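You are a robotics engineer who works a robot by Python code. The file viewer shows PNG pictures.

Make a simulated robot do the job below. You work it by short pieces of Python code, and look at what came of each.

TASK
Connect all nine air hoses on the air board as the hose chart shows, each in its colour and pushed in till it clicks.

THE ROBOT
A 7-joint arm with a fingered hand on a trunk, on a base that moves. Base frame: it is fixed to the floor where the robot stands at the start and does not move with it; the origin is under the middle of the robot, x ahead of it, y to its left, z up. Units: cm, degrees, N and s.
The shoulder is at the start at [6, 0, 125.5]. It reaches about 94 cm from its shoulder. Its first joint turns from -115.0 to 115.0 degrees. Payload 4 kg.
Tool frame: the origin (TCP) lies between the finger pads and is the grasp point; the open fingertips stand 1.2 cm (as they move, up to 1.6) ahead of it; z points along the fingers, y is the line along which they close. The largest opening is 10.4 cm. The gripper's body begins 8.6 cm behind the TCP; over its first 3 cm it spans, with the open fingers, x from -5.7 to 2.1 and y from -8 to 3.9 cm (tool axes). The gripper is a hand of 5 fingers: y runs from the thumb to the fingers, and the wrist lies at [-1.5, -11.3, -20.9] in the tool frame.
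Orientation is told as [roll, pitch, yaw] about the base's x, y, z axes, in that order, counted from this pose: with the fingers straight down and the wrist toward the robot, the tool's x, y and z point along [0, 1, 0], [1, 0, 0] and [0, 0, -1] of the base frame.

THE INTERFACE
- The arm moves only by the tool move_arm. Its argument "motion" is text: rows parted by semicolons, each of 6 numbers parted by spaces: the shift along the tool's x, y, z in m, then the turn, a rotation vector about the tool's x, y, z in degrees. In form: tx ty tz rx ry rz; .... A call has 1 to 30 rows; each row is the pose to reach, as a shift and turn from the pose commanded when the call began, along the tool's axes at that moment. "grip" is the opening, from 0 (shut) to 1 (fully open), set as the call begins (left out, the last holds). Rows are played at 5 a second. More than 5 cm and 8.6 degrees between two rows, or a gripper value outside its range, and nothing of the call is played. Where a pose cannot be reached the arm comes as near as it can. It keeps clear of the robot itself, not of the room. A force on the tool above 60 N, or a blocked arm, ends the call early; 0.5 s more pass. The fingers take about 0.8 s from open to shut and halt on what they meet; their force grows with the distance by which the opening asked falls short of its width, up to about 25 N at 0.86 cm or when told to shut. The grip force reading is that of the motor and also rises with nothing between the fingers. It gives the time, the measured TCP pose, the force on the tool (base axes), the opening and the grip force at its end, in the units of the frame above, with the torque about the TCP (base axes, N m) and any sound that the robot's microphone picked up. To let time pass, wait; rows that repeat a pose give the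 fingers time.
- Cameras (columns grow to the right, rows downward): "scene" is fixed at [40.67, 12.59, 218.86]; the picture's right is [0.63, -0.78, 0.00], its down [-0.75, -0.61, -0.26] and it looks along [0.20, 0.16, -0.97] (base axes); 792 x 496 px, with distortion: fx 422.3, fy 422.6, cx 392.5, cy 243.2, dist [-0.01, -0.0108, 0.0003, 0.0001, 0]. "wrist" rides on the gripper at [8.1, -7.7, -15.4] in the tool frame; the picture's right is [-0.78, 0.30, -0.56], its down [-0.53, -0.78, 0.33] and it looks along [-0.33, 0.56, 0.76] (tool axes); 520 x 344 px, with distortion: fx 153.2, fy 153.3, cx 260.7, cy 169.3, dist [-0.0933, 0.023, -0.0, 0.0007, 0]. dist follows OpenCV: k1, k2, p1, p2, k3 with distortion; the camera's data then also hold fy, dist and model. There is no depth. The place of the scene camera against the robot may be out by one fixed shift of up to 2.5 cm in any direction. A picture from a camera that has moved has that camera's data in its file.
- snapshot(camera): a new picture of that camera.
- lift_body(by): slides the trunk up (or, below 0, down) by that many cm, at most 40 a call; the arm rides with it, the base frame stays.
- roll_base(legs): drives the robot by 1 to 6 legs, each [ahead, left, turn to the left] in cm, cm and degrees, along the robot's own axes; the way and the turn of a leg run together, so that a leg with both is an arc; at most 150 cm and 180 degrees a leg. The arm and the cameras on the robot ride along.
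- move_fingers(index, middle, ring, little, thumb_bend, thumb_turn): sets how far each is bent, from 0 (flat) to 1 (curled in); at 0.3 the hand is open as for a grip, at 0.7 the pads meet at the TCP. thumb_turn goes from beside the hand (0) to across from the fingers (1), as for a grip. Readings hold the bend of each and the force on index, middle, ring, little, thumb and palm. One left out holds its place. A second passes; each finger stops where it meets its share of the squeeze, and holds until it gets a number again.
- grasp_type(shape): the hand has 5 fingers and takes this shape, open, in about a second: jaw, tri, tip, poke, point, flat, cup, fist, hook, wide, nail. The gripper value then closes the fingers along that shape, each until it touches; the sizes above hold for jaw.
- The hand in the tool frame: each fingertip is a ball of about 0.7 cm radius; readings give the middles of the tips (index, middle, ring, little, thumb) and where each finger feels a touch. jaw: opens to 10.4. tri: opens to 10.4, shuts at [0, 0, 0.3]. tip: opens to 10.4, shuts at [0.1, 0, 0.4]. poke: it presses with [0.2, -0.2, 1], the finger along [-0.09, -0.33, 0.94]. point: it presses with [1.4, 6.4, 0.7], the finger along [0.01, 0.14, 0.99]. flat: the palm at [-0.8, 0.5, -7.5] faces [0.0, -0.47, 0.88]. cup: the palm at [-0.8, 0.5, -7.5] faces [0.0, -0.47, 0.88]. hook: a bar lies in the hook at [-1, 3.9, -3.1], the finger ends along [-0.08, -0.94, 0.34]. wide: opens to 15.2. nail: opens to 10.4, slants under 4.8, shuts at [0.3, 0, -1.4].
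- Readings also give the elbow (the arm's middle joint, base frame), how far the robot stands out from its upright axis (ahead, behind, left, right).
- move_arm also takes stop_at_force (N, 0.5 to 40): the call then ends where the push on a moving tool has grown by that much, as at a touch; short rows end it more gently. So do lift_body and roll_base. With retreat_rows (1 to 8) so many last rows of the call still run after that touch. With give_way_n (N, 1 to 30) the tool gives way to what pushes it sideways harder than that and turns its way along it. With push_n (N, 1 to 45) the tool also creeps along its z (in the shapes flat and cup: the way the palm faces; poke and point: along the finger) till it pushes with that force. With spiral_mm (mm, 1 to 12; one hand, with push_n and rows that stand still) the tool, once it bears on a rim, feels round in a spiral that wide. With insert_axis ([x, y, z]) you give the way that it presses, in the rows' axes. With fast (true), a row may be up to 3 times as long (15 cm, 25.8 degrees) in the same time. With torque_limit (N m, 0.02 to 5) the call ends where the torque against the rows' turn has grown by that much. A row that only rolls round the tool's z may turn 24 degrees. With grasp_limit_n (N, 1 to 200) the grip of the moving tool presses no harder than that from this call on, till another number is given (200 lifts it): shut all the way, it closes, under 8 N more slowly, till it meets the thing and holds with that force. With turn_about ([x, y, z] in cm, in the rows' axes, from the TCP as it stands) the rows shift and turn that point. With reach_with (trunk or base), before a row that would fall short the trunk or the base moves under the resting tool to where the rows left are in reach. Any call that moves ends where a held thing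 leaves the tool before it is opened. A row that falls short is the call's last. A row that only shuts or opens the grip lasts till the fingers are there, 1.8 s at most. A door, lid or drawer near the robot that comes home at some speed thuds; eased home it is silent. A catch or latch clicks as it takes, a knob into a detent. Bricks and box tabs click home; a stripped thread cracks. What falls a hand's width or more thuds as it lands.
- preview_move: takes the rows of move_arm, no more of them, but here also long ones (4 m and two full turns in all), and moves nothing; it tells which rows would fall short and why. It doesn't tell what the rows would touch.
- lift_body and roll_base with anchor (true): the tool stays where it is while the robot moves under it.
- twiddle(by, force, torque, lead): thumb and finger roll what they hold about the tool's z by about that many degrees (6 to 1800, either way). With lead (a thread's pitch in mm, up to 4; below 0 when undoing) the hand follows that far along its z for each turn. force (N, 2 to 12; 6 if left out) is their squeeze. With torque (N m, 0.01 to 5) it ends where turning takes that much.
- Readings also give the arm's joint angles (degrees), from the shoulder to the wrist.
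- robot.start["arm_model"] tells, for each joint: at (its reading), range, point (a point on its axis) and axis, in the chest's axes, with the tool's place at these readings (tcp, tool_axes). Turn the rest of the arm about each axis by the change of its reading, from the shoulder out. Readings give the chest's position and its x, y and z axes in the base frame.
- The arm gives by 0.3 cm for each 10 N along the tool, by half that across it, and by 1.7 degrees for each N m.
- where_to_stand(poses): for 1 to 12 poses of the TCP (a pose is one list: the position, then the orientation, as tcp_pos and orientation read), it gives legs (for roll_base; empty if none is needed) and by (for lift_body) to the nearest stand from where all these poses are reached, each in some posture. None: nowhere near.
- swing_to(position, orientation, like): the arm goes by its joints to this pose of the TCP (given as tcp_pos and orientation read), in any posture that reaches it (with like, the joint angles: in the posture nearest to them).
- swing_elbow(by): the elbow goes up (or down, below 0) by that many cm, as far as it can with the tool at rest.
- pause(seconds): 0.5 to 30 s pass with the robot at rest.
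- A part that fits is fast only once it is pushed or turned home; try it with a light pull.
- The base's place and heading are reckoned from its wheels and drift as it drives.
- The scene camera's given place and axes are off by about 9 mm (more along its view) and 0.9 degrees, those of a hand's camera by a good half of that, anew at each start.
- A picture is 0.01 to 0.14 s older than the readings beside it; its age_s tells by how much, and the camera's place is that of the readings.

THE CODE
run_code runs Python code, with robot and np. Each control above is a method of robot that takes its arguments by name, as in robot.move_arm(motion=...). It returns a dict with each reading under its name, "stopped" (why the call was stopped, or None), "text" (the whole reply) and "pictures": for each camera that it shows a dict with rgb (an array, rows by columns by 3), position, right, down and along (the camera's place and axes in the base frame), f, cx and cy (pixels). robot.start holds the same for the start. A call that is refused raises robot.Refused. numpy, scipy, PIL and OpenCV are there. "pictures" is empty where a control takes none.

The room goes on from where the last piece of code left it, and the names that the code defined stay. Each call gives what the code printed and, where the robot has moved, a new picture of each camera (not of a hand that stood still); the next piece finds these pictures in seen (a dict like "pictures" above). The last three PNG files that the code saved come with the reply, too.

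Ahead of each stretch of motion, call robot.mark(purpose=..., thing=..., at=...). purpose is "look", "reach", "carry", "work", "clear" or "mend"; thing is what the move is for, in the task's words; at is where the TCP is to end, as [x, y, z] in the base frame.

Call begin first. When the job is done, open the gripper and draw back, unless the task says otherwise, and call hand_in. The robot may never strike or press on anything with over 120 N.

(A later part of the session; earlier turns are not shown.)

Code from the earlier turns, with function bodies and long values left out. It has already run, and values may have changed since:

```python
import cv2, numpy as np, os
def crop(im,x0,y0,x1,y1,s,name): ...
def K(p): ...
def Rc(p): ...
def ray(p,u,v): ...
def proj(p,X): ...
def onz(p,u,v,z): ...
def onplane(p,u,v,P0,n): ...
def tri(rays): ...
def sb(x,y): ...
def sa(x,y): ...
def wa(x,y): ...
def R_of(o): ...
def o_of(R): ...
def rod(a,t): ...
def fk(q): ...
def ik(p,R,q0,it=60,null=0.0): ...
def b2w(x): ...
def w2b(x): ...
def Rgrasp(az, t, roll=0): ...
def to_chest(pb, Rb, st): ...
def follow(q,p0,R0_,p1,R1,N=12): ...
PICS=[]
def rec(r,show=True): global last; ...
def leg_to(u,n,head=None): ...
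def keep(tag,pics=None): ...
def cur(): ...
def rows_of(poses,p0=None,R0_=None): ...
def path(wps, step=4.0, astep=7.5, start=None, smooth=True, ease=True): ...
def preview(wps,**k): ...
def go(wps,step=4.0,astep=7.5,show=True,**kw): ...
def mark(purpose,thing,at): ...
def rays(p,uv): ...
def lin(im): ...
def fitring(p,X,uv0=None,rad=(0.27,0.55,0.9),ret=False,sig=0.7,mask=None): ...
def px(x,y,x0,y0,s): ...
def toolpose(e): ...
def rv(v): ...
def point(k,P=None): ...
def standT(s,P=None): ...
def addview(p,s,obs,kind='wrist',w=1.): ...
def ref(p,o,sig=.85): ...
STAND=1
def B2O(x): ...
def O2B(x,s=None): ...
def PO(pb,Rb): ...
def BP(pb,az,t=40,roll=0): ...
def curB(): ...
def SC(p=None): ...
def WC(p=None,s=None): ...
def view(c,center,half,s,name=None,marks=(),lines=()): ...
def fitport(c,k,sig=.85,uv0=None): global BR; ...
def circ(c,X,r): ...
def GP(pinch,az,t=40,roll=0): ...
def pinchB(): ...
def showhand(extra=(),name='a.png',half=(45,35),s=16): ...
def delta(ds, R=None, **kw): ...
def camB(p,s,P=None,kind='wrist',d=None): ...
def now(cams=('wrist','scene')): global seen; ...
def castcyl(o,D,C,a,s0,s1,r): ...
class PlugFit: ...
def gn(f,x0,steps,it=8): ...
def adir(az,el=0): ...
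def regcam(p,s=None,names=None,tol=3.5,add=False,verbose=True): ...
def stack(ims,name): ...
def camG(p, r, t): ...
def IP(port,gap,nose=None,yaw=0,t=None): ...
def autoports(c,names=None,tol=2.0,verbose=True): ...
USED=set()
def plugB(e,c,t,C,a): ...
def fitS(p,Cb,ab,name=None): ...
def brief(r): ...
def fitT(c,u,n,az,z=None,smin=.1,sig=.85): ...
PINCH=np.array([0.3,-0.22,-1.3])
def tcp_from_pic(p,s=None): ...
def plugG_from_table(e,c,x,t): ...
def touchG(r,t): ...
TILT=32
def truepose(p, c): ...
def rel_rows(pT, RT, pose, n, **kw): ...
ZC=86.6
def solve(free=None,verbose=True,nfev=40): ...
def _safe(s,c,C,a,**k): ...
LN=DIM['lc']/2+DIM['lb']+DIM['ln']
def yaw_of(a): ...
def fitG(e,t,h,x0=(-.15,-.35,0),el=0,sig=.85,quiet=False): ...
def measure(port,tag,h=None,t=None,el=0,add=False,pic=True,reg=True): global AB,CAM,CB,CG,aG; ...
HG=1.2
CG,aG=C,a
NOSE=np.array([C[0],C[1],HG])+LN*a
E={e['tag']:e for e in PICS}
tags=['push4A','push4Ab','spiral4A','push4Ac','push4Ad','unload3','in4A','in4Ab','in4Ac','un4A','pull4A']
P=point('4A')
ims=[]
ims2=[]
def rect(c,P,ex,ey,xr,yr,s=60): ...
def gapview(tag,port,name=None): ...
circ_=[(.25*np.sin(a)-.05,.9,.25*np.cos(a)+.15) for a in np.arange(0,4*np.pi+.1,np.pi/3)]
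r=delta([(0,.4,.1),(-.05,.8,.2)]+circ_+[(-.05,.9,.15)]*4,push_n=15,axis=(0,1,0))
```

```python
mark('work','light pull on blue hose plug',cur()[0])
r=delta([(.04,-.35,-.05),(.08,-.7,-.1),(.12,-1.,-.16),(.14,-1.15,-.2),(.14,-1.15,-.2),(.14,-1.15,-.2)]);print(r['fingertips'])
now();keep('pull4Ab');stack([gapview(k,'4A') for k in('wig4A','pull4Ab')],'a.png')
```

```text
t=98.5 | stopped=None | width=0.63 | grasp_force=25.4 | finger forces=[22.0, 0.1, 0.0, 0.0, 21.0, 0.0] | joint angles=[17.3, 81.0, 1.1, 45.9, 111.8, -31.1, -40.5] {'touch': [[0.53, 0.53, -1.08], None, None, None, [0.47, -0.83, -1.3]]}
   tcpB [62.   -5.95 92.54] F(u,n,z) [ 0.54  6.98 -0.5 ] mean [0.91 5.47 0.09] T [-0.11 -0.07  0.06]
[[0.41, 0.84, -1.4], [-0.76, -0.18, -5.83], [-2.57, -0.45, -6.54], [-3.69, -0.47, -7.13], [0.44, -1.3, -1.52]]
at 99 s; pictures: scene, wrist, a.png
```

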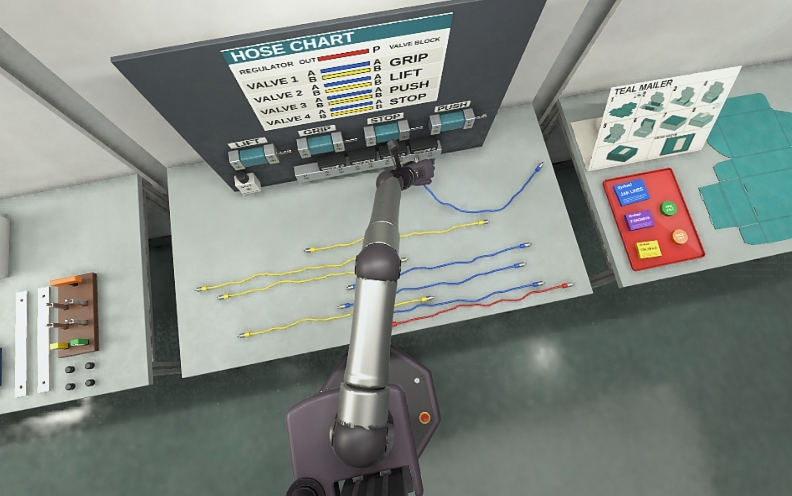

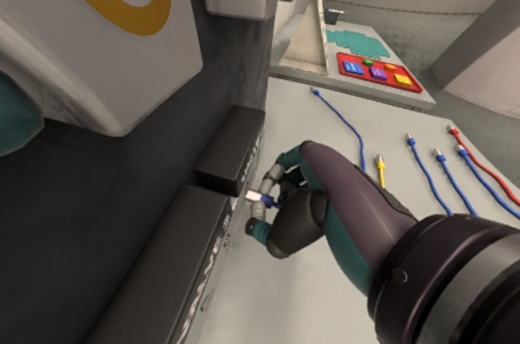

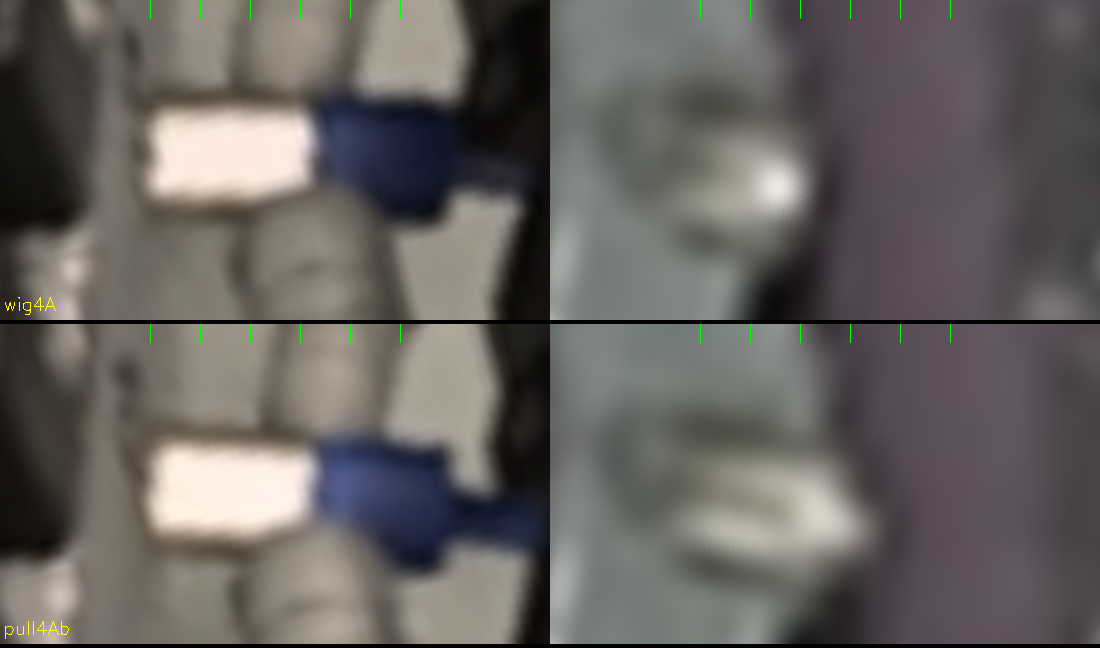

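```python
USED.add('4A')
def release(thing):
    mark('clear',thing,cur()[0])
    return delta([(0,.2,0),(0,.3,0),(0,.3,0)],grip=0.25)
def hover(x,dz=1.4): return GP((x[0],x[1],ZC+dz),x[2],TILT)
def off(d,az=None):
    p,R=curB()
    return PO(p+np.array(d,float),R if az is None else Rgrasp(az,TILT))
r=release('blue hose plug')
XP=np.array([23.51,-26.14,88.2])
wps=[off((0,-1.5,2.5)),off((-3,-7,6),8),GP((29,-25,96),70,TILT),GP((23.6,-26.1,91),87,TILT),hover(XP)]
preview(wps)
mark('reach','yellow hose plug',wps[-1][0])
r=go(wps)
def lookpick(x,tag,smin=.1):
    global POSE
    now();e=keep(tag);c=regcam(seen['wrist'],tol=5,verbose=False);POSE=truepose(seen['wrist'],c)
    F=PlugFit(c,np.array([x[0],x[1],ZC]),adir(x[2]),smin=smin,pad=.3)
    a=adir(x[2]);l=np.array([a[1],-a[0]])
    cand=[np.r_[x[:2]+l*du+a[:2]*dn,x[2]+dy] for du in(-.4,-.2,0,.2,.4) for dn in (-.4,-.2,0,.2,.4) for dy in (-5,0,5)]
    x=min(cand,key=lambda x:(F.res(np.array([x[0],x[1],ZC]),adir(x[2]))**2).sum())
    x,im=fitT(c,*x,smin=smin);C=np.array([x[0],x[1],ZC])
    v=view(c,(255,200),(45,30),11,None,marks=list(proj(c,[C,C+LN*adir(x[2])])))
    stack([v,im],'a.png');print('pinch',POSE[0]+POSE[1]@PINCH);return x
XP=lookpick(XP,'hovY1')
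```

```text
t=100.0 | stopped=None | width=2.7 | grasp_force=0.0 | finger forces=[0.1, 0.1, 0.1, 0.0, 0.0, 0.0] | joint angles=[17.4, 81.4, 1.4, 45.2, 112.1, -31.4, -41.0] {}
   tcpB [62.14 -6.04 92.58] F(u,n,z) [ 0.47 -0.26  0.3 ] mean  T [-0.02 -0.03 -0.03]
15 every row is in reach
fingertips at the last pose, as now bent (base frame): [[51.5, 54.2, 87.9], [52.1, 50.6, 90.4], [53.4, 49.1, 90.4], [54.2, 48.1, 90.2], [48.8, 51.0, 88.0]]
t=103.7 | stopped=None | width=2.63 | grasp_force=0.1 | finger forces=[0.0, 0.1, 0.1, 0.0, 0.0, 0.1] | joint angles=[33.1, 77.8, 34.4, 98.0, -28.0, -18.4, 9.0] {}
   tcpB [ 23.19 -26.04  86.58] F(u,n,z) [ 0.21 -0.73 -0.4 ] mean  T [ 0.03 -0.02  0.  ]
   miss [ 0.11 -0.13 -0.16] 0.34
on table [ 23.34 -26.18  87.26] rms 7.3
pinch [ 23.52 -26.16  87.84]
at 104 s; pictures: scene, wrist, a.png
```

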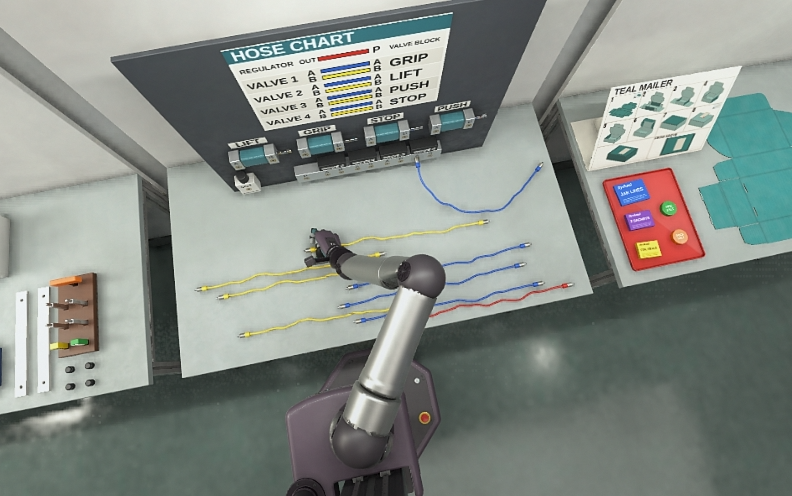

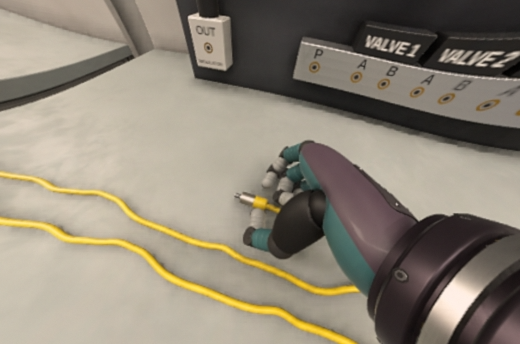

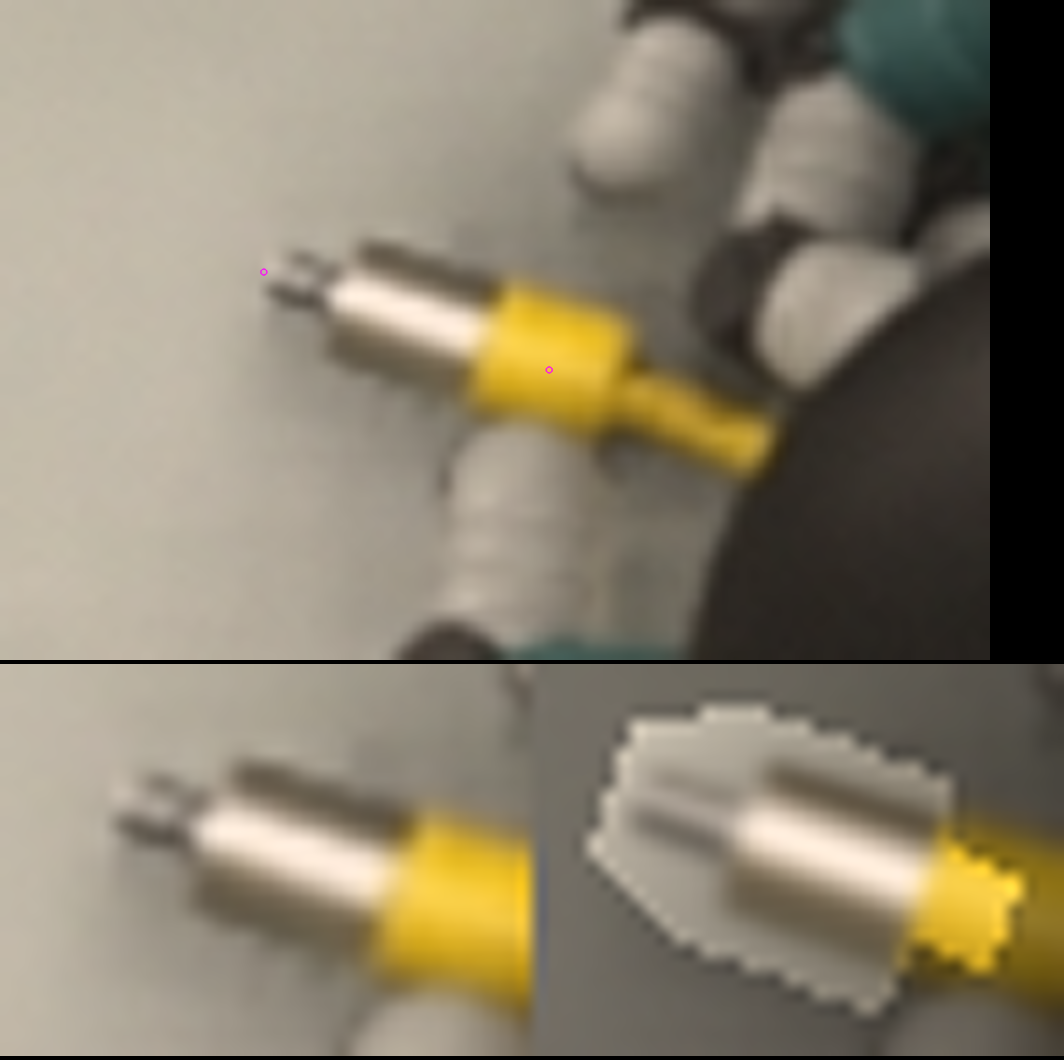

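```python
def pick(x,thing,tag,back=.17):
    global CG,aG,HG,NOSE,EP
    R=Rgrasp(x[2],TILT);pT=np.array([x[0],x[1],ZC+.12])-back*adir(x[2])-R@PINCH
    d=rel_rows(pT,R,POSE,1)[0];print('corr',d)
    lat=d.copy();lat[2]=0;dz=np.array([0,0,d[2],0,0,0])
    mark('reach',thing,B2O(pT))
    r=delta([lat*.7+dz*.3,lat+dz*.65,lat+dz*.9,d,d,d],push_n=3,axis=(0,0,-1))
    T=r.get('touch')
    if not T or (T[0] is None and T[4] is None) or any(t is not None for t in T[1:4]): print('CHECK touch');return False
    r=delta([(0,0,0)]*3,push_n=3,axis=(0,0,-1),grip=0.0,grasp_limit_n=7)
    T=r.get('touch')
    if not T or T[0] is None or T[4] is None: print('CHECK grip');return False
    print('touchG',touchG(r,TILT))
    now();EP=keep(tag);pB,RB=curB();G=Rgrasp(0,TILT)@RB.T
    HG=float(np.clip(.5*(ZC-pB[2])+.5*(touchG(r,TILT)[2]-.03),.9,1.35));print('h',ZC-pB[2],HG)
    CG,aG,im=fitG(EP,TILT,HG,(-.2,-.25,0));NOSE=CG+LN*aG;stack([im],'b.png')
    return True
def carry(port,thing,via,gap=2.0,step=3.5,astep=7.5):
    yaw=-yaw_of(aG);T=IP(port,gap,yaw=yaw)
    wps=[off((0,0,3))]+via+[IP(port,gap+3.5,yaw=yaw),T]
    pr=preview(wps,step=step,astep=astep)
    if 'every row is in reach' not in pr['text']: return None
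    mark('carry',thing,T[0]);r=go(wps,step=step,astep=astep,grasp_limit_n=25)
    if r.get('touch') and r['touch'][0] is not None: print('touchG',touchG(r,TILT))
    return measure(port,'pre'+port,add=True)
if pick(XP,'yellow hose plug','cl_Y1'):
    d=carry('1B','yellow hose plug to valve 1 port B',[BP((29,-22,93),55,TILT)])
```

```text
corr [-0.01 -0.01 -1.12  0.02  0.12 -1.2 ]
t=105.2 | stopped=None | width=2.64 | grasp_force=0.0 | finger forces=[1.0, 0.0, 0.0, 0.0, 3.0, 0.0] | joint angles=[32.0, 79.1, 33.3, 97.1, -27.1, -19.9, 8.9] {'touch': [[-0.31, 2.36, -0.72], None, None, None, [-0.28, -2.29, -0.68]]}
   tcpB [ 23.2  -25.9   85.53] F(u,n,z) [ 1.29 -1.28  4.7 ] mean [-0.1  -0.77  6.83] T [-0.05 -0.03  0.01]
t=106.5 | stopped=None | width=0.92 | grasp_force=6.3 | finger forces=[6.6, 0.0, 0.0, 0.0, 6.1, 0.1] | joint angles=[32.1, 79.1, 33.3, 97.2, -27.1, -19.9, 8.9] {'touch': [[0.21, 0.69, -1.16], None, None, None, [0.11, -0.92, -1.44]]}
   tcpB [ 23.21 -25.95  85.5 ] F(u,n,z) [-0.97 -0.39  1.8 ] mean [-0.2  -0.57  3.15] T [ 0.05 -0.03  0.03]
touchG [-0.12 -0.55  1.19]
h 1.09999999999998 1.1286248036403232
in hand C [-0.25 -0.3   1.13] yaw 0.4 nose [-0.28  2.93  1.13] rms 6.8
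14 every row is in reach
fingertips at the last pose, as now bent (base frame): [[71.6, 55.7, 94.0], [68.7, 54.4, 96.4], [67.3, 53.2, 96.1], [66.4, 52.2, 96.2], [69.7, 57.2, 94.1]]
t=109.8 | stopped=None | width=0.67 | grasp_force=11.0 | finger forces=[10.5, 0.1, 0.0, 0.0, 10.6, 0.0] | joint angles=[3.6, 73.4, 17.6, 66.8, 89.9, -51.6, -11.3] {'touch': [[0.23, 0.5, -1.24], None, None, None, [0.22, -0.79, -1.35]]}
   tcpB [37.34 -9.76 92.66] F(u,n,z) [0.44 0.1  0.6 ] mean  T [-0.02 -0.02  0.01]
   miss [-0.02 -0.22 -0.1 ] 0.35
touchG [-0.15 -0.5   1.22]
P [-0.16 -2.6 ] 6.7 ok; 1A [-0.49 -1.87] 5.2 ok; 1B [-0.6  -1.58] 9.1 REJ; 2A [-0.65 -1.28] 5.9 ok; 2B [-0.42 -1.65] 8.7 ok; 3A [-0.73 -0.88] 3.5 ok; 3B [-0.65  0.2 ] 11.4 REJ; 4B [-0.05 -0.28] 24.8 REJ; 
   reg d [-0.14 -0.09 -0.04 -0.06  0.07 -0.13] rms 0.18 5
in hand C [-0.16 -0.29  1.13] yaw 2.2 nose [-0.28  2.93  1.13] rms 9.9
nose [36.94 -6.91 93.78] yaw 1.5 pitch 0.1 port-nose [0.16 2.31 0.11]
at 110 s; pictures: scene, wrist, b.png, a.png
```

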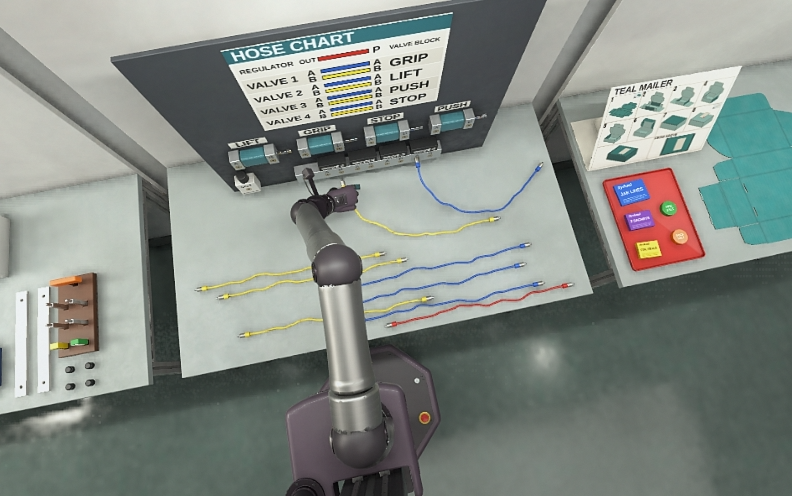

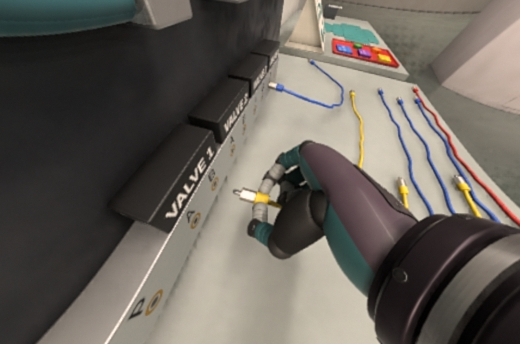

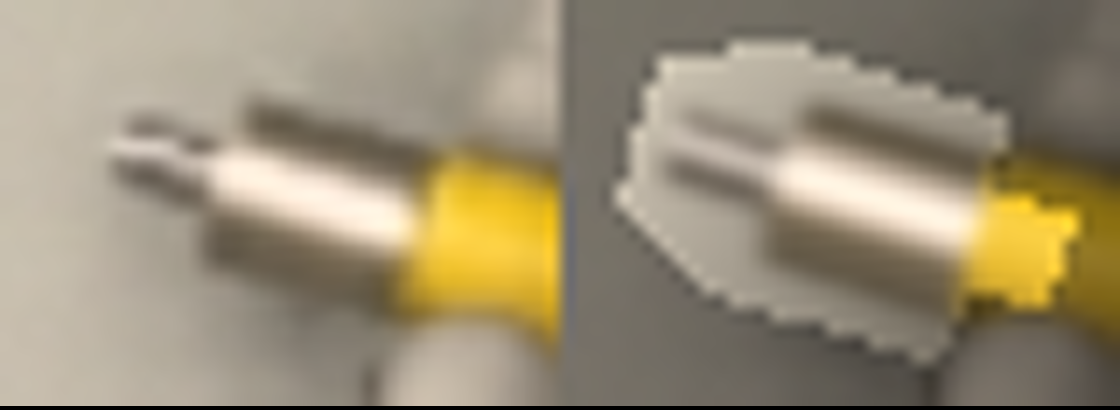

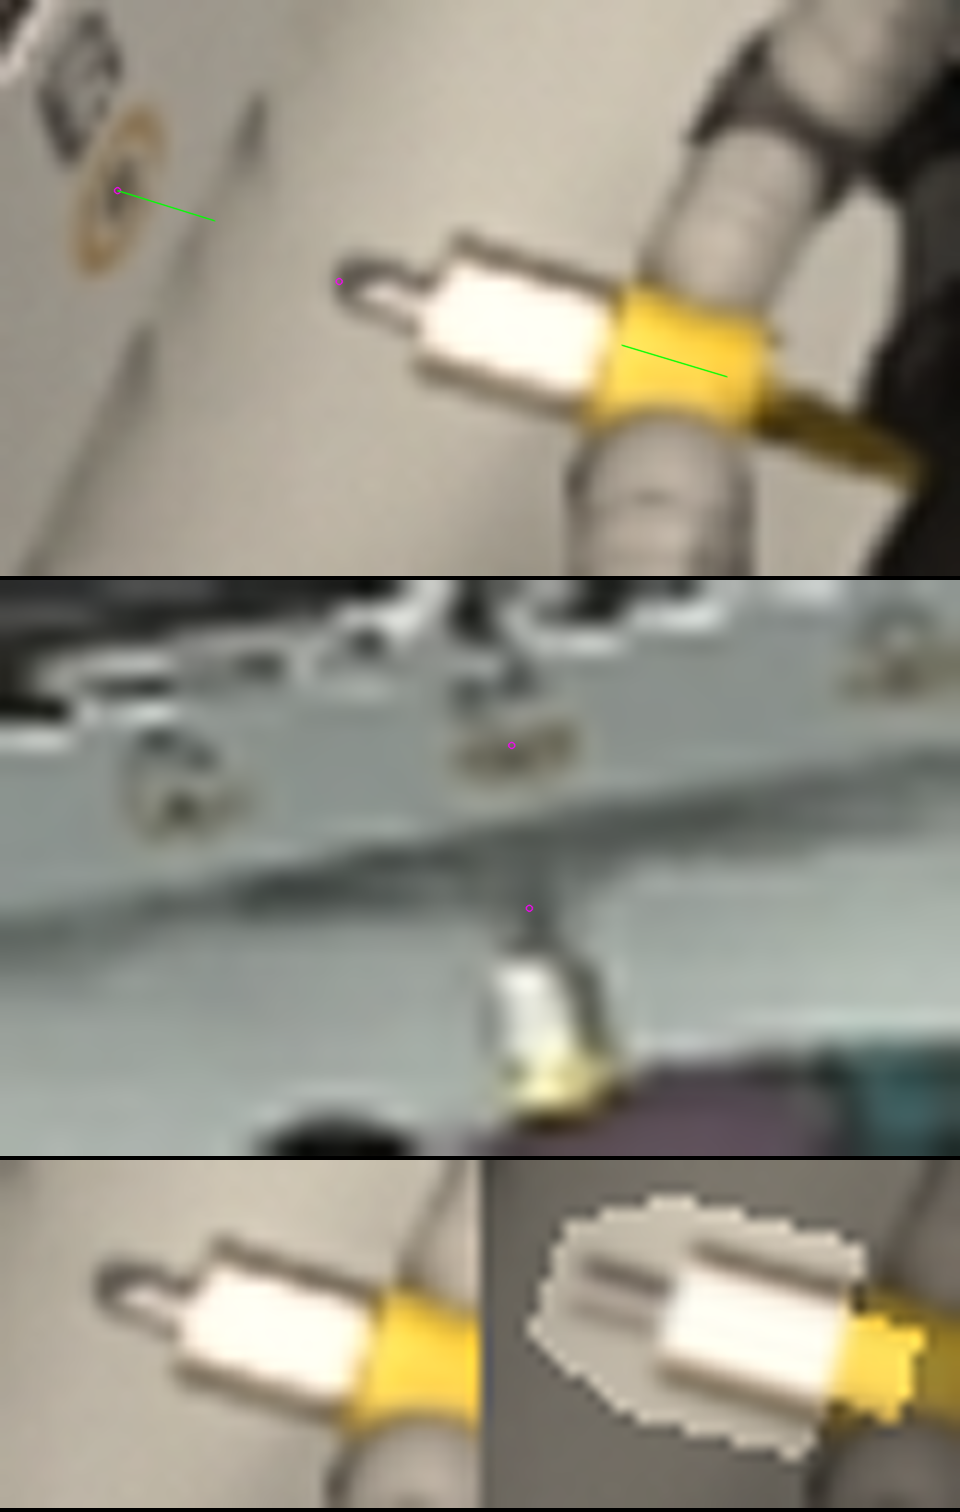

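```python
def feed(port,thing,d,dyaw=0.,depth=.25,dz=0.):
    # turn about the nose while closing in
    pB,RB=curB();nose=RB@Rgrasp(0,TILT).T@(CG+LN*aG);sh=nose-rv([0,0,dyaw])@nose
    L=d[1]+depth;n=max(4,int(np.ceil(L/.45)));ds=[]
    for s in 1-(1-np.arange(1,n+1)/n)**1.35:
        k=min(1,s*1.8);ds.append(np.r_[np.array([d[0]*k,L*s,(d[2]+dz)*k])+sh*k,0,0,dyaw*k])
    mark('work',thing,B2O(pB+[d[0],d[1]+.97,d[2]]))
    return delta(ds,stop_at_force=6)
def press(port,F=14,rad=.2,turns=1.,cen=(-.06,.08),lead=2):
    c=np.array([cen[0],0,cen[1]])
    ds=[c*(i+1)/lead for i in range(lead)]+[c+[rad*np.sin(a),0,rad*np.cos(a)] for a in np.arange(0,2*np.pi*turns+.1,np.pi/3)]+[c]*2
    r=delta(ds,push_n=F,axis=(0,1,0));print(r['fingertips'][0],r['fingertips'][4])
    now();keep('press'+port);gapview('press'+port,port,'a.png');return r
r=feed('1B','yellow hose plug into valve 1 port B',d,dyaw=-.8)
r=press('1B')
```

```text
t=111.7 | stopped=None | width=0.71 | grasp_force=19.0 | finger forces=[12.8, 0.0, 0.1, 0.0, 11.7, 0.1] | joint angles=[3.3, 76.9, 19.0, 58.5, 92.8, -53.5, -17.3] {'touch': [[0.25, 0.55, -0.98], None, None, None, [0.32, -0.78, -1.18]]}
   tcpB [37.65 -7.15 92.78] F(u,n,z) [ 0.56 -3.4  -1.  ] mean  T [0.02 0.03 0.01]
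t=114.3 | stopped=None | width=0.62 | grasp_force=24.7 | finger forces=[24.1, 0.1, 0.1, 0.0, 22.4, 0.0] | joint angles=[3.2, 78.0, 19.5, 56.1, 93.4, -54.0, -19.0] {'touch': [[0.28, 0.62, -1.14], None, None, None, [0.27, -0.83, -1.19]]}
   tcpB [37.48 -6.78 92.74] F(u,n,z) [  0.86 -13.82  -1.3 ] mean  T [ 0.14  0.01 -0.04]
[0.28, 1.04, -1.32] [0.14, -1.3, -1.56]
at 114 s; pictures: scene, wrist, a.png
```

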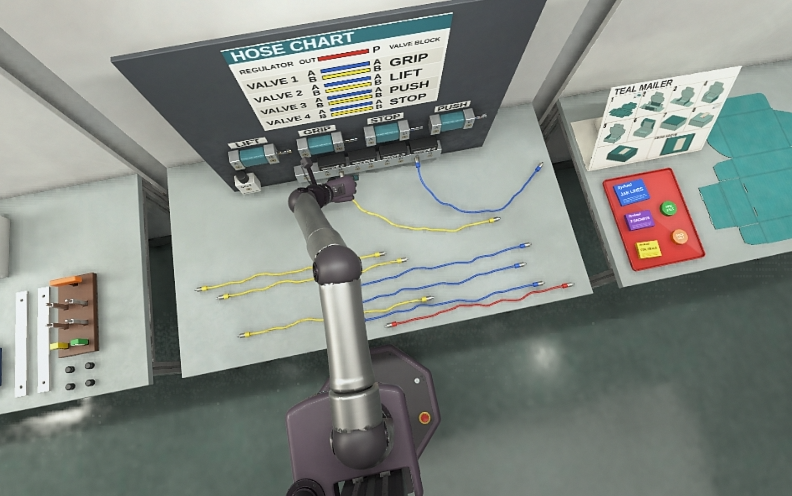

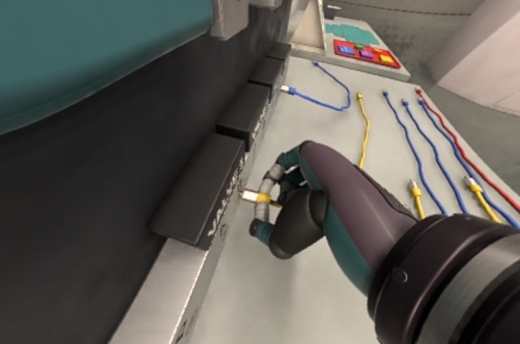

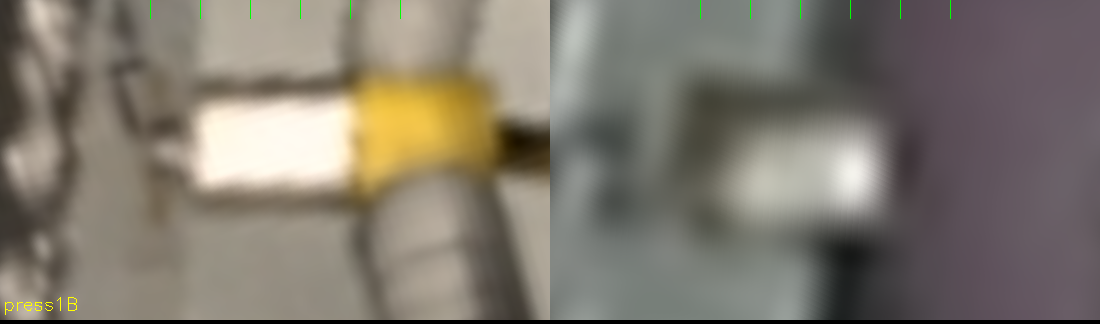

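```python
r=press('1B',F=18,rad=.25,turns=1,cen=(0,0),lead=1)
```

```text
t=116.5 | stopped=None | width=0.7 | grasp_force=24.4 | finger forces=[26.1, 0.0, 0.0, 0.0, 25.1, 0.1] | joint angles=[3.1, 78.8, 19.9, 54.4, 93.8, -54.3, -20.2] {'touch': [[0.41, 0.51, -1.06], None, None, None, [0.09, -0.8, -1.25]], 'heard': 'snap'}
   tcpB [37.5  -6.33 92.78] F(u,n,z) [  1.95 -16.92   0.3 ] mean  T [ 0.12  0.04 -0.06]
[0.39, 0.93, -1.4] [0.14, -1.3, -1.56]
at 117 s; pictures: scene, wrist, a.png
```

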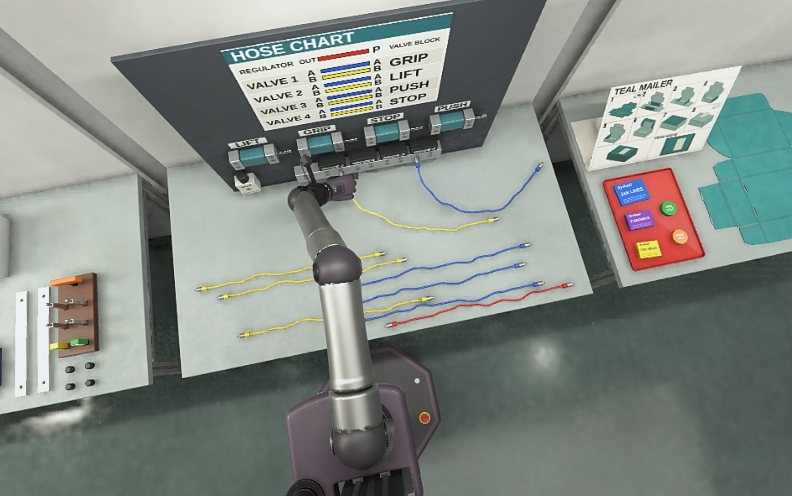

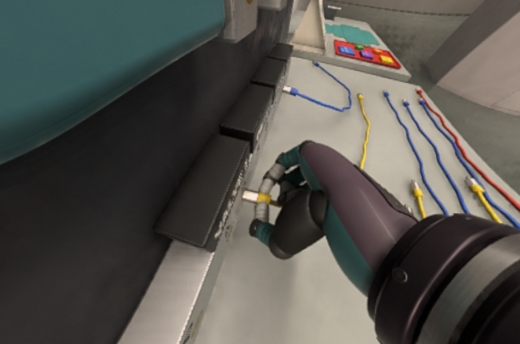

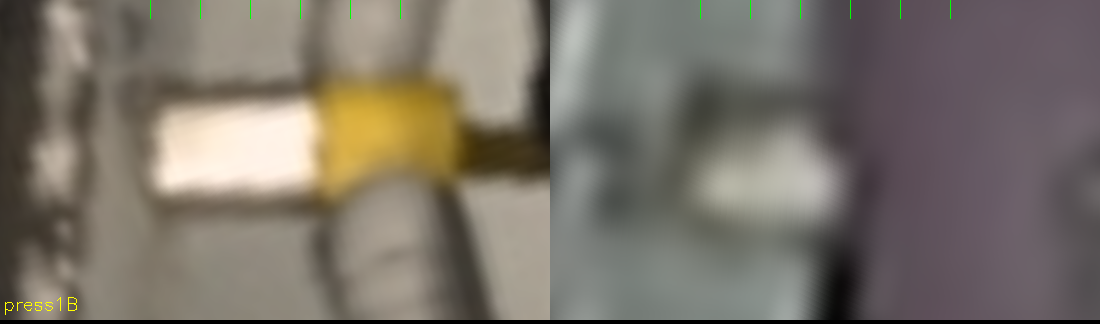

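```python
def pull(port,thing,F0=18):
    mark('work','light pull on '+thing,cur()[0]);L=F0*.055+.22
    r=delta([(0,-L*s,-.12*s) for s in (.3,.6,.85,1,1,1)])
    now();keep('pull'+port);gapview('pull'+port,port,'c.png');USED.add(port)
    return (standT(STAND)[0]@np.array(r['contact_force']))[1]
def scenefit(x,p=None,name='b.png'):
    cs=SC(p);x=np.array(x,float)
    F=PlugFit(cs,np.array([x[0],x[1],ZC]),adir(x[2]),sig=.6,smin=-1.2,pad=.9,ss=4,knots=(2,5,2))
    a=adir(x[2]);l=np.array([a[1],-a[0]]);f=lambda x:F.res(np.array([x[0],x[1],ZC]),adir(x[2]))
    x=min([np.r_[x[:2]+l*du+a[:2]*dn,x[2]+dy] for du in np.arange(-.6,.61,.2) for dn in np.arange(-.6,.61,.3) for dy in (-10,0,10)],key=lambda x:(f(x)**2).sum())
    F=PlugFit(cs,np.array([x[0],x[1],ZC]),adir(x[2]),sig=.6,smin=-1.2,pad=.7,ss=5,knots=(2,5,2))
    x,r,sd=gn(f,x,[.05,.05,2],it=6);print('scene fit',x,'rms',np.sqrt((r**2).mean()).round(1))
    return x,F.show(np.array([x[0],x[1],ZC]),adir(x[2]),20)
print(pull('1B','yellow hose plug'))
XP=np.array([43.45,-31.85,-90.]);x,im=scenefit(XP);stack([im],'b.png')
def approach(x,via):
    return [off((0,-1.5,2.5)),off((0,-6,5.5))]+via+[GP((x[0],x[1],ZC+4.5),x[2],TILT),hover(x)]
preview(approach(XP,[GP((41,-25,97),-55,TILT)]))
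```

```text
t=117.8 | stopped=None | width=0.6 | grasp_force=24.5 | finger forces=[22.1, 0.0, 0.1, 0.0, 20.9, 0.0] | joint angles=[3.3, 77.6, 19.5, 56.8, 93.0, -53.8, -18.5] {'touch': [[0.49, 0.5, -1.05], None, None, None, [0.42, -0.79, -1.23]]}
   tcpB [37.48 -6.54 92.72] F(u,n,z) [ 0.99  6.58 -1.2 ] mean [ 0.93  5.43 -0.9 ] T [-0.13 -0.01  0.03]
6.578375639748142
scene fit [ 43.41 -32.06 -88.61] rms 7.3
15 every row is in reach
fingertips at the last pose, as now bent (base frame): [[61.0, 34.5, 87.9], [59.1, 37.7, 91.2], [57.8, 38.8, 90.8], [56.9, 39.8, 90.6], [62.3, 36.4, 88.0]]
at 118 s; pictures: scene, wrist, c.png, b.png
```

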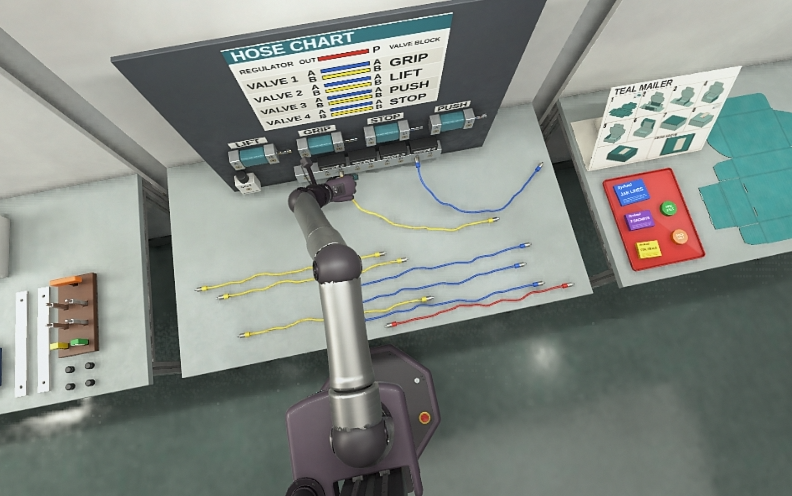

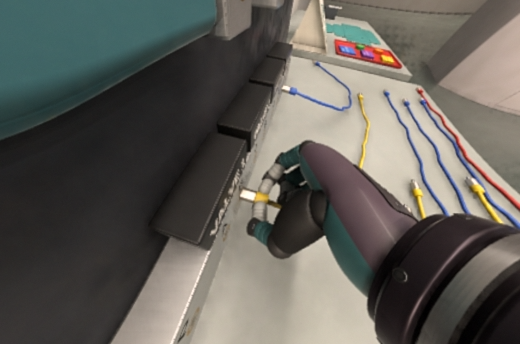

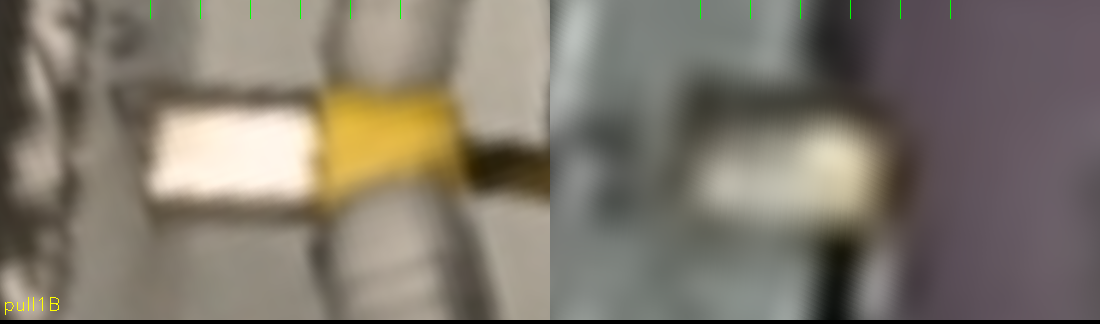

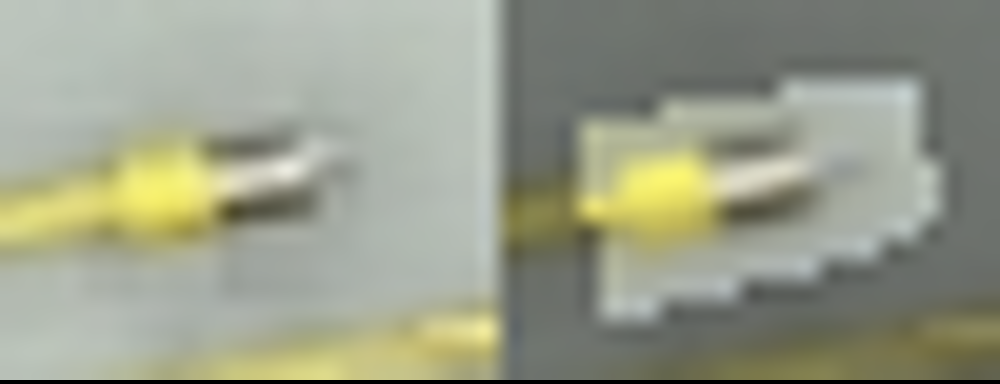

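```python
def pull(port,thing,F0=18):
    mark('work','light pull on '+thing,cur()[0]);L=F0*.055+.12
    r=delta([(0,-L*s,-.12*s) for s in (.35,.7,.92,1,1)])
    now();keep('pull'+port);gapview('pull'+port,port,'c.png');USED.add(port)
    return (standT(STAND)[0]@np.array(r['contact_force']))[1]
def release(thing):
    mark('clear',thing,cur()[0])
    return delta([(0,.15,0),(0,.2,0),(0,.2,0)],grip=0.25,show=False)
def nextplug(x,via,thing,tag,old):
    release(old);wps=approach(x,via);pr=preview(wps)
    if 'every row is in reach' not in pr['text']: return None
    mark('reach',thing,wps[-1][0]);go(wps);return lookpick(x,tag)
XP=nextplug(np.array([43.43,-31.9,-89.5]),[GP((41,-25,97),-55,TILT)],'yellow hose plug','hovY2','yellow hose plug')
```

```text
15 every row is in reach
fingertips at the last pose, as now bent (base frame): [[60.2, 34.0, 87.9], [59.5, 37.6, 90.1], [58.3, 39.0, 90.0], [57.5, 40.0, 89.9], [62.7, 37.4, 88.0]]
t=123.7 | stopped=None | width=2.62 | grasp_force=0.1 | finger forces=[0.1, 0.0, 0.1, 0.0, 0.1, 0.1] | joint angles=[10.3, 83.4, 21.7, 58.8, 133.9, -88.8, 33.8] {}
   tcpB [ 43.78 -32.18  86.62] F(u,n,z) [ 0.05 -0.22  0.  ] mean  T [-0.02 -0.03  0.  ]
   miss [-0.09 -0.06 -0.12] 0.29
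on table [ 43.5  -31.82 -90.71] rms 6.1
pinch [ 43.11 -31.92  87.9 ]
at 124 s; pictures: scene, wrist, a.png
```

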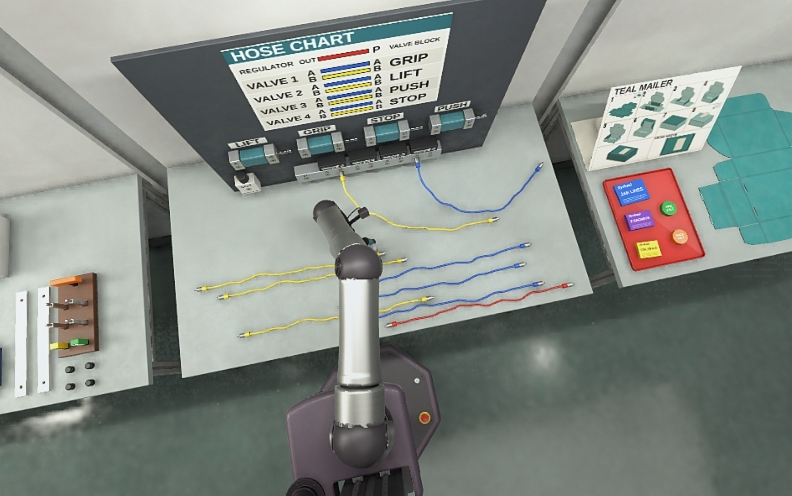

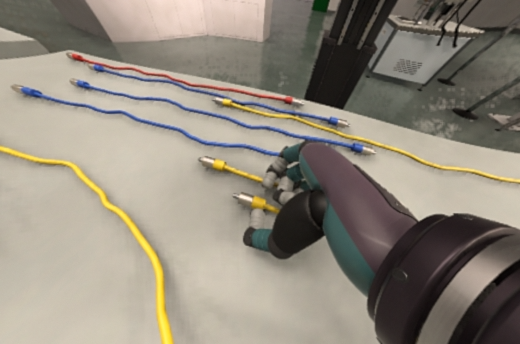

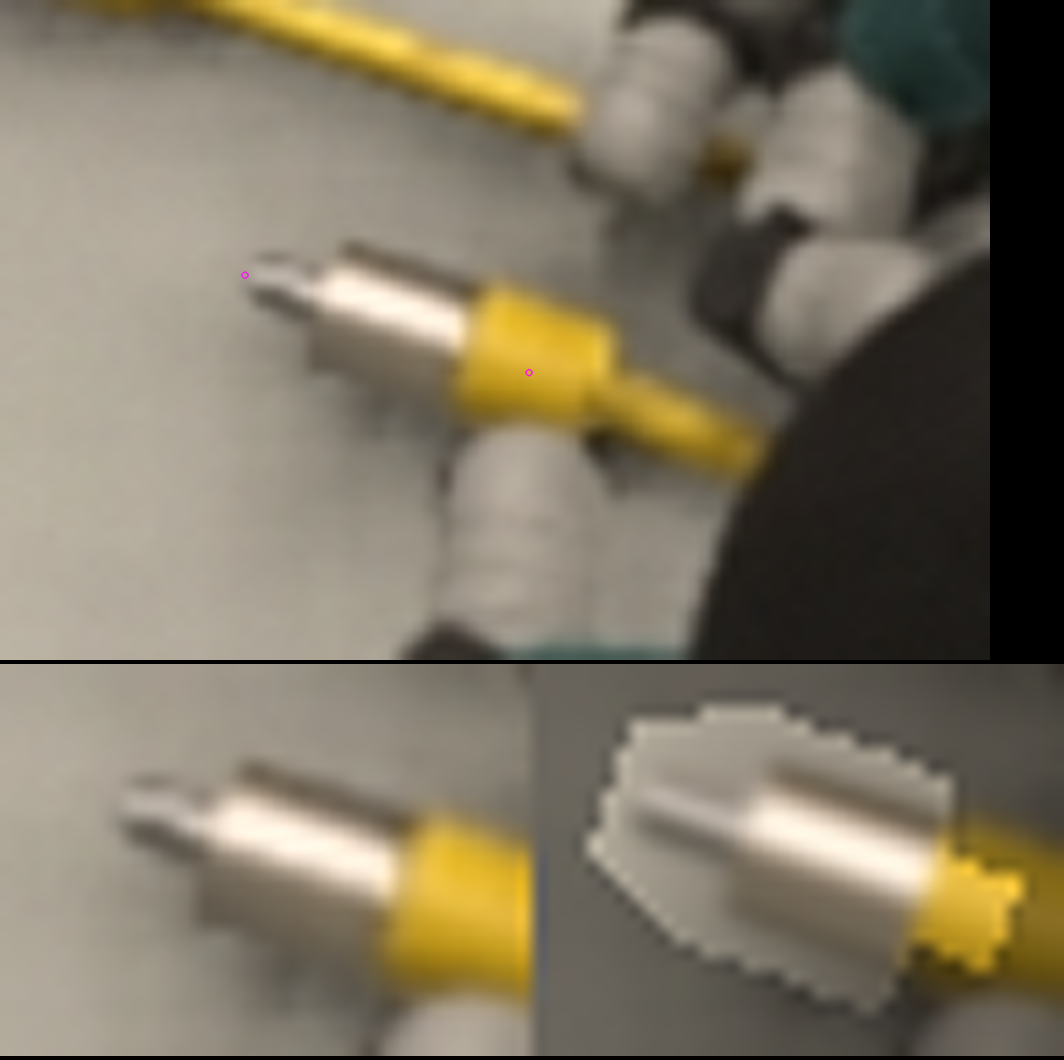

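```python
if pick(XP,'yellow hose plug','cl_Y2'):
    d=carry('2B','yellow hose plug to valve 2 port B',[BP((45,-24,95),-50,TILT),BP((47,-16,94),-10,TILT)])
```

```text
corr [ 0.21  0.09 -1.18 -0.21  0.16 -1.25]
t=125.0 | stopped=None | width=2.67 | grasp_force=0.0 | finger forces=[0.0, 0.0, 0.0, 0.1, 0.0, 0.0] | joint angles=[10.4, 85.7, 21.8, 55.6, 134.4, -89.8, 33.2] {}
   tcpB [ 44.09 -32.09  85.54] F(u,n,z) [ 0.38 -0.47  5.2 ] mean [ 0.02 -0.63  6.61] T [-0.15  0.08  0.  ]
CHECK touch
at 125 s; pictures: scene, wrist
```

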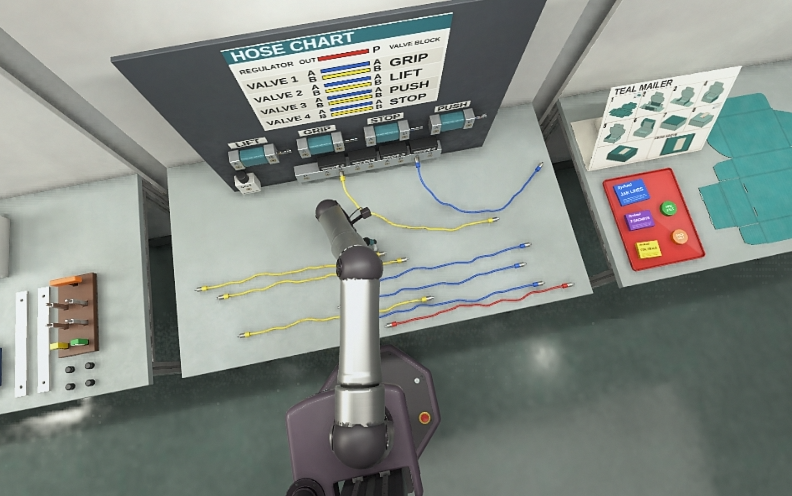

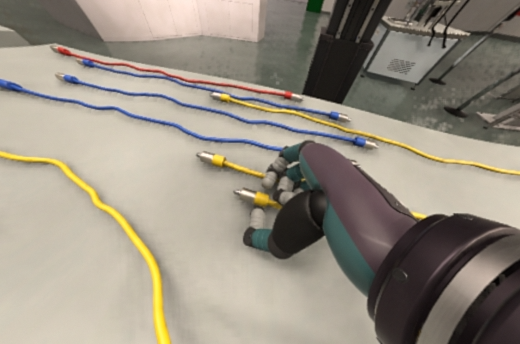

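```python
def shut(tag):
    global CG,aG,HG,NOSE,EP
    r=delta([(0,0,0)]*3,push_n=3,axis=(0,0,-1),grip=0.0,grasp_limit_n=7)
    T=r.get('touch')
    if not T or T[0] is None or T[4] is None: print('CHECK grip');return False
    print('touchG',touchG(r,TILT),r['fingertips'][0],r['fingertips'][4])
    now();EP=keep(tag);pB,RB=curB()
    HG=float(np.clip(.5*(ZC-pB[2])+.5*(touchG(r,TILT)[2]-.03),.7,1.35));print('h',ZC-pB[2],HG)
    CG,aG,im=fitG(EP,TILT,HG,(-.2,-.25,0));NOSE=CG+LN*aG;stack([im],'b.png')
    return HG>1.0
def pick(x,thing,tag,back=.17):
    R=Rgrasp(x[2],TILT);pT=np.array([x[0],x[1],ZC+.17])-back*adir(x[2])-R@PINCH
    d=rel_rows(pT,R,POSE,1)[0];print('corr',d)
    lat=d.copy();lat[2]=0;dz=np.array([0,0,d[2],0,0,0])
    mark('reach',thing,B2O(pT))
    r=delta([lat*.7+dz*.3,lat+dz*.62,lat+dz*.85,d,d,d],push_n=3,axis=(0,0,-1))
    if curB()[0][2]>85.66: print('CHECK height');return False
    return shut(tag)
ok=shut('cl_Y2');print(ok)
```

```text
t=127.8 | stopped=None | width=0.87 | grasp_force=7.7 | finger forces=[5.3, 0.0, 0.0, 0.0, 5.6, 0.0] | joint angles=[10.5, 85.4, 21.9, 56.0, 134.4, -89.5, 33.4] {'touch': [[0.16, 0.6, -1.17], None, None, None, [0.16, -0.74, -1.23]]}
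   tcpB [ 43.89 -32.02  85.74] F(u,n,z) [-0.14 -1.27  3.2 ] mean [-0.34 -1.68  3.39] T [-0.05 -0.    0.01]
touchG [-0.07 -0.5   1.1 ] [0.28, 1.13, -1.43] [0.22, -1.25, -1.49]
h 0.8599999999999852 0.9662223988325045
in hand C [-0.11 -0.29  0.97] yaw -0.8 nose [-0.07  2.94  0.97] rms 8.4
False
at 128 s; pictures: scene, wrist, b.png
```

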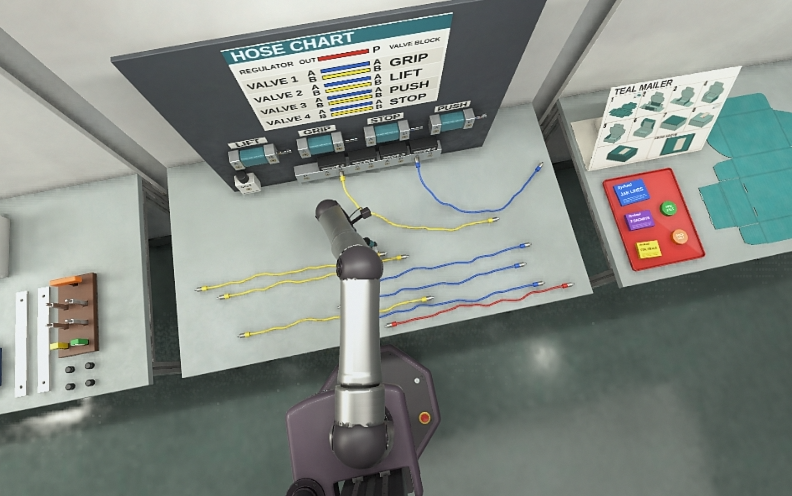

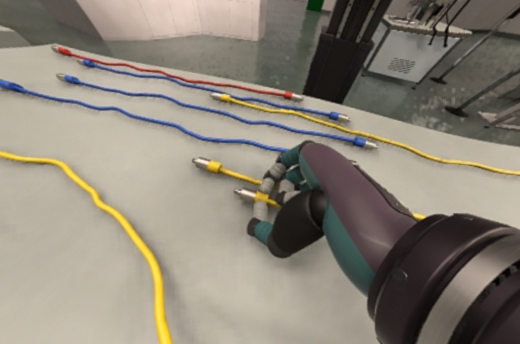

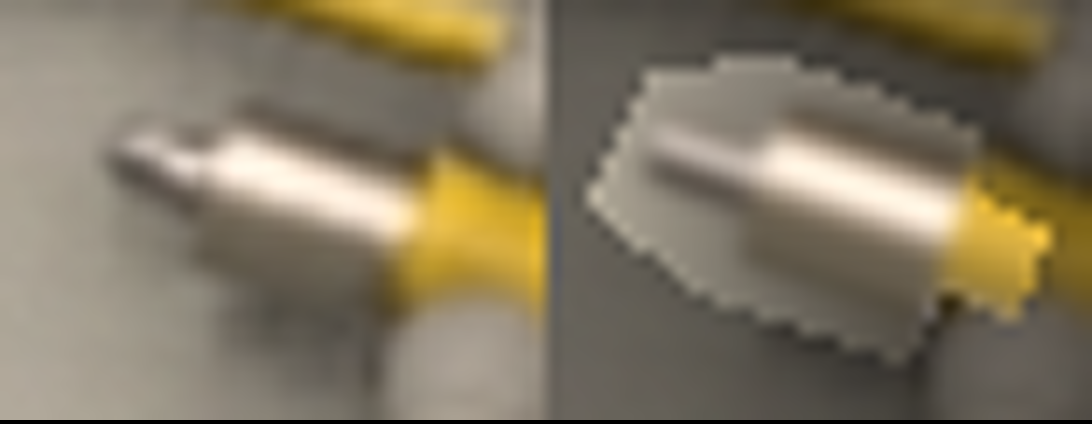

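```python
HG=1.07;CG,aG,im=fitG(EP,TILT,HG,(-.15,-.29,0));NOSE=CG+LN*aG
d=carry('2B','yellow hose plug to valve 2 port B',[BP((45,-24,95),-50,TILT),BP((47,-16,94),-10,TILT)])
```

```text
in hand C [-0.17 -0.29  1.07] yaw -1.0 nose [-0.12  2.94  1.07] rms 8.0
15 every row is in reach
fingertips at the last pose, as now bent (base frame): [[79.2, 49.8, 94.0], [76.1, 48.2, 97.0], [74.8, 47.0, 96.7], [73.9, 46.0, 96.6], [77.3, 51.2, 94.1]]
t=131.4 | stopped=None | width=0.61 | grasp_force=11.1 | finger forces=[12.6, 0.1, 0.0, 0.0, 13.8, 0.0] | joint angles=[13.1, 72.9, 16.4, 67.6, 84.5, -44.0, -14.8] {'touch': [[0.35, 0.48, -0.9], None, None, None, [0.0, -0.82, -0.87]]}
   tcpB [47.16 -9.43 92.71] F(u,n,z) [ 0.67 -1.    0.  ] mean  T [ 0.02  0.02 -0.01]
   miss [ 0.15  0.1  -0.11] 0.21
touchG [-0.17 -0.32  0.84]
2A [ 1.45 -0.31] 5.5 ok; 2B [ 1.03 -0.21] 8.5 ok; 3A [ 0.84 -0.11] 6.9 ok; 3B [ 0.85 -0.17] 6.7 ok; 4B [ 0.68 -0.04] 3.0 ok; 
   reg d [-0.06  0.08  0.03  0.05  0.07  0.01] rms 0.06 5
in hand C [-0.4  -0.29  1.07] yaw -15.0 nose [0.44 2.83 1.07] rms 13.6
nose [47.31 -6.72 93.76] yaw -14.1 pitch 0.0 port-nose [-0.48  2.12  0.13]
at 132 s; pictures: scene, wrist, a.png
```

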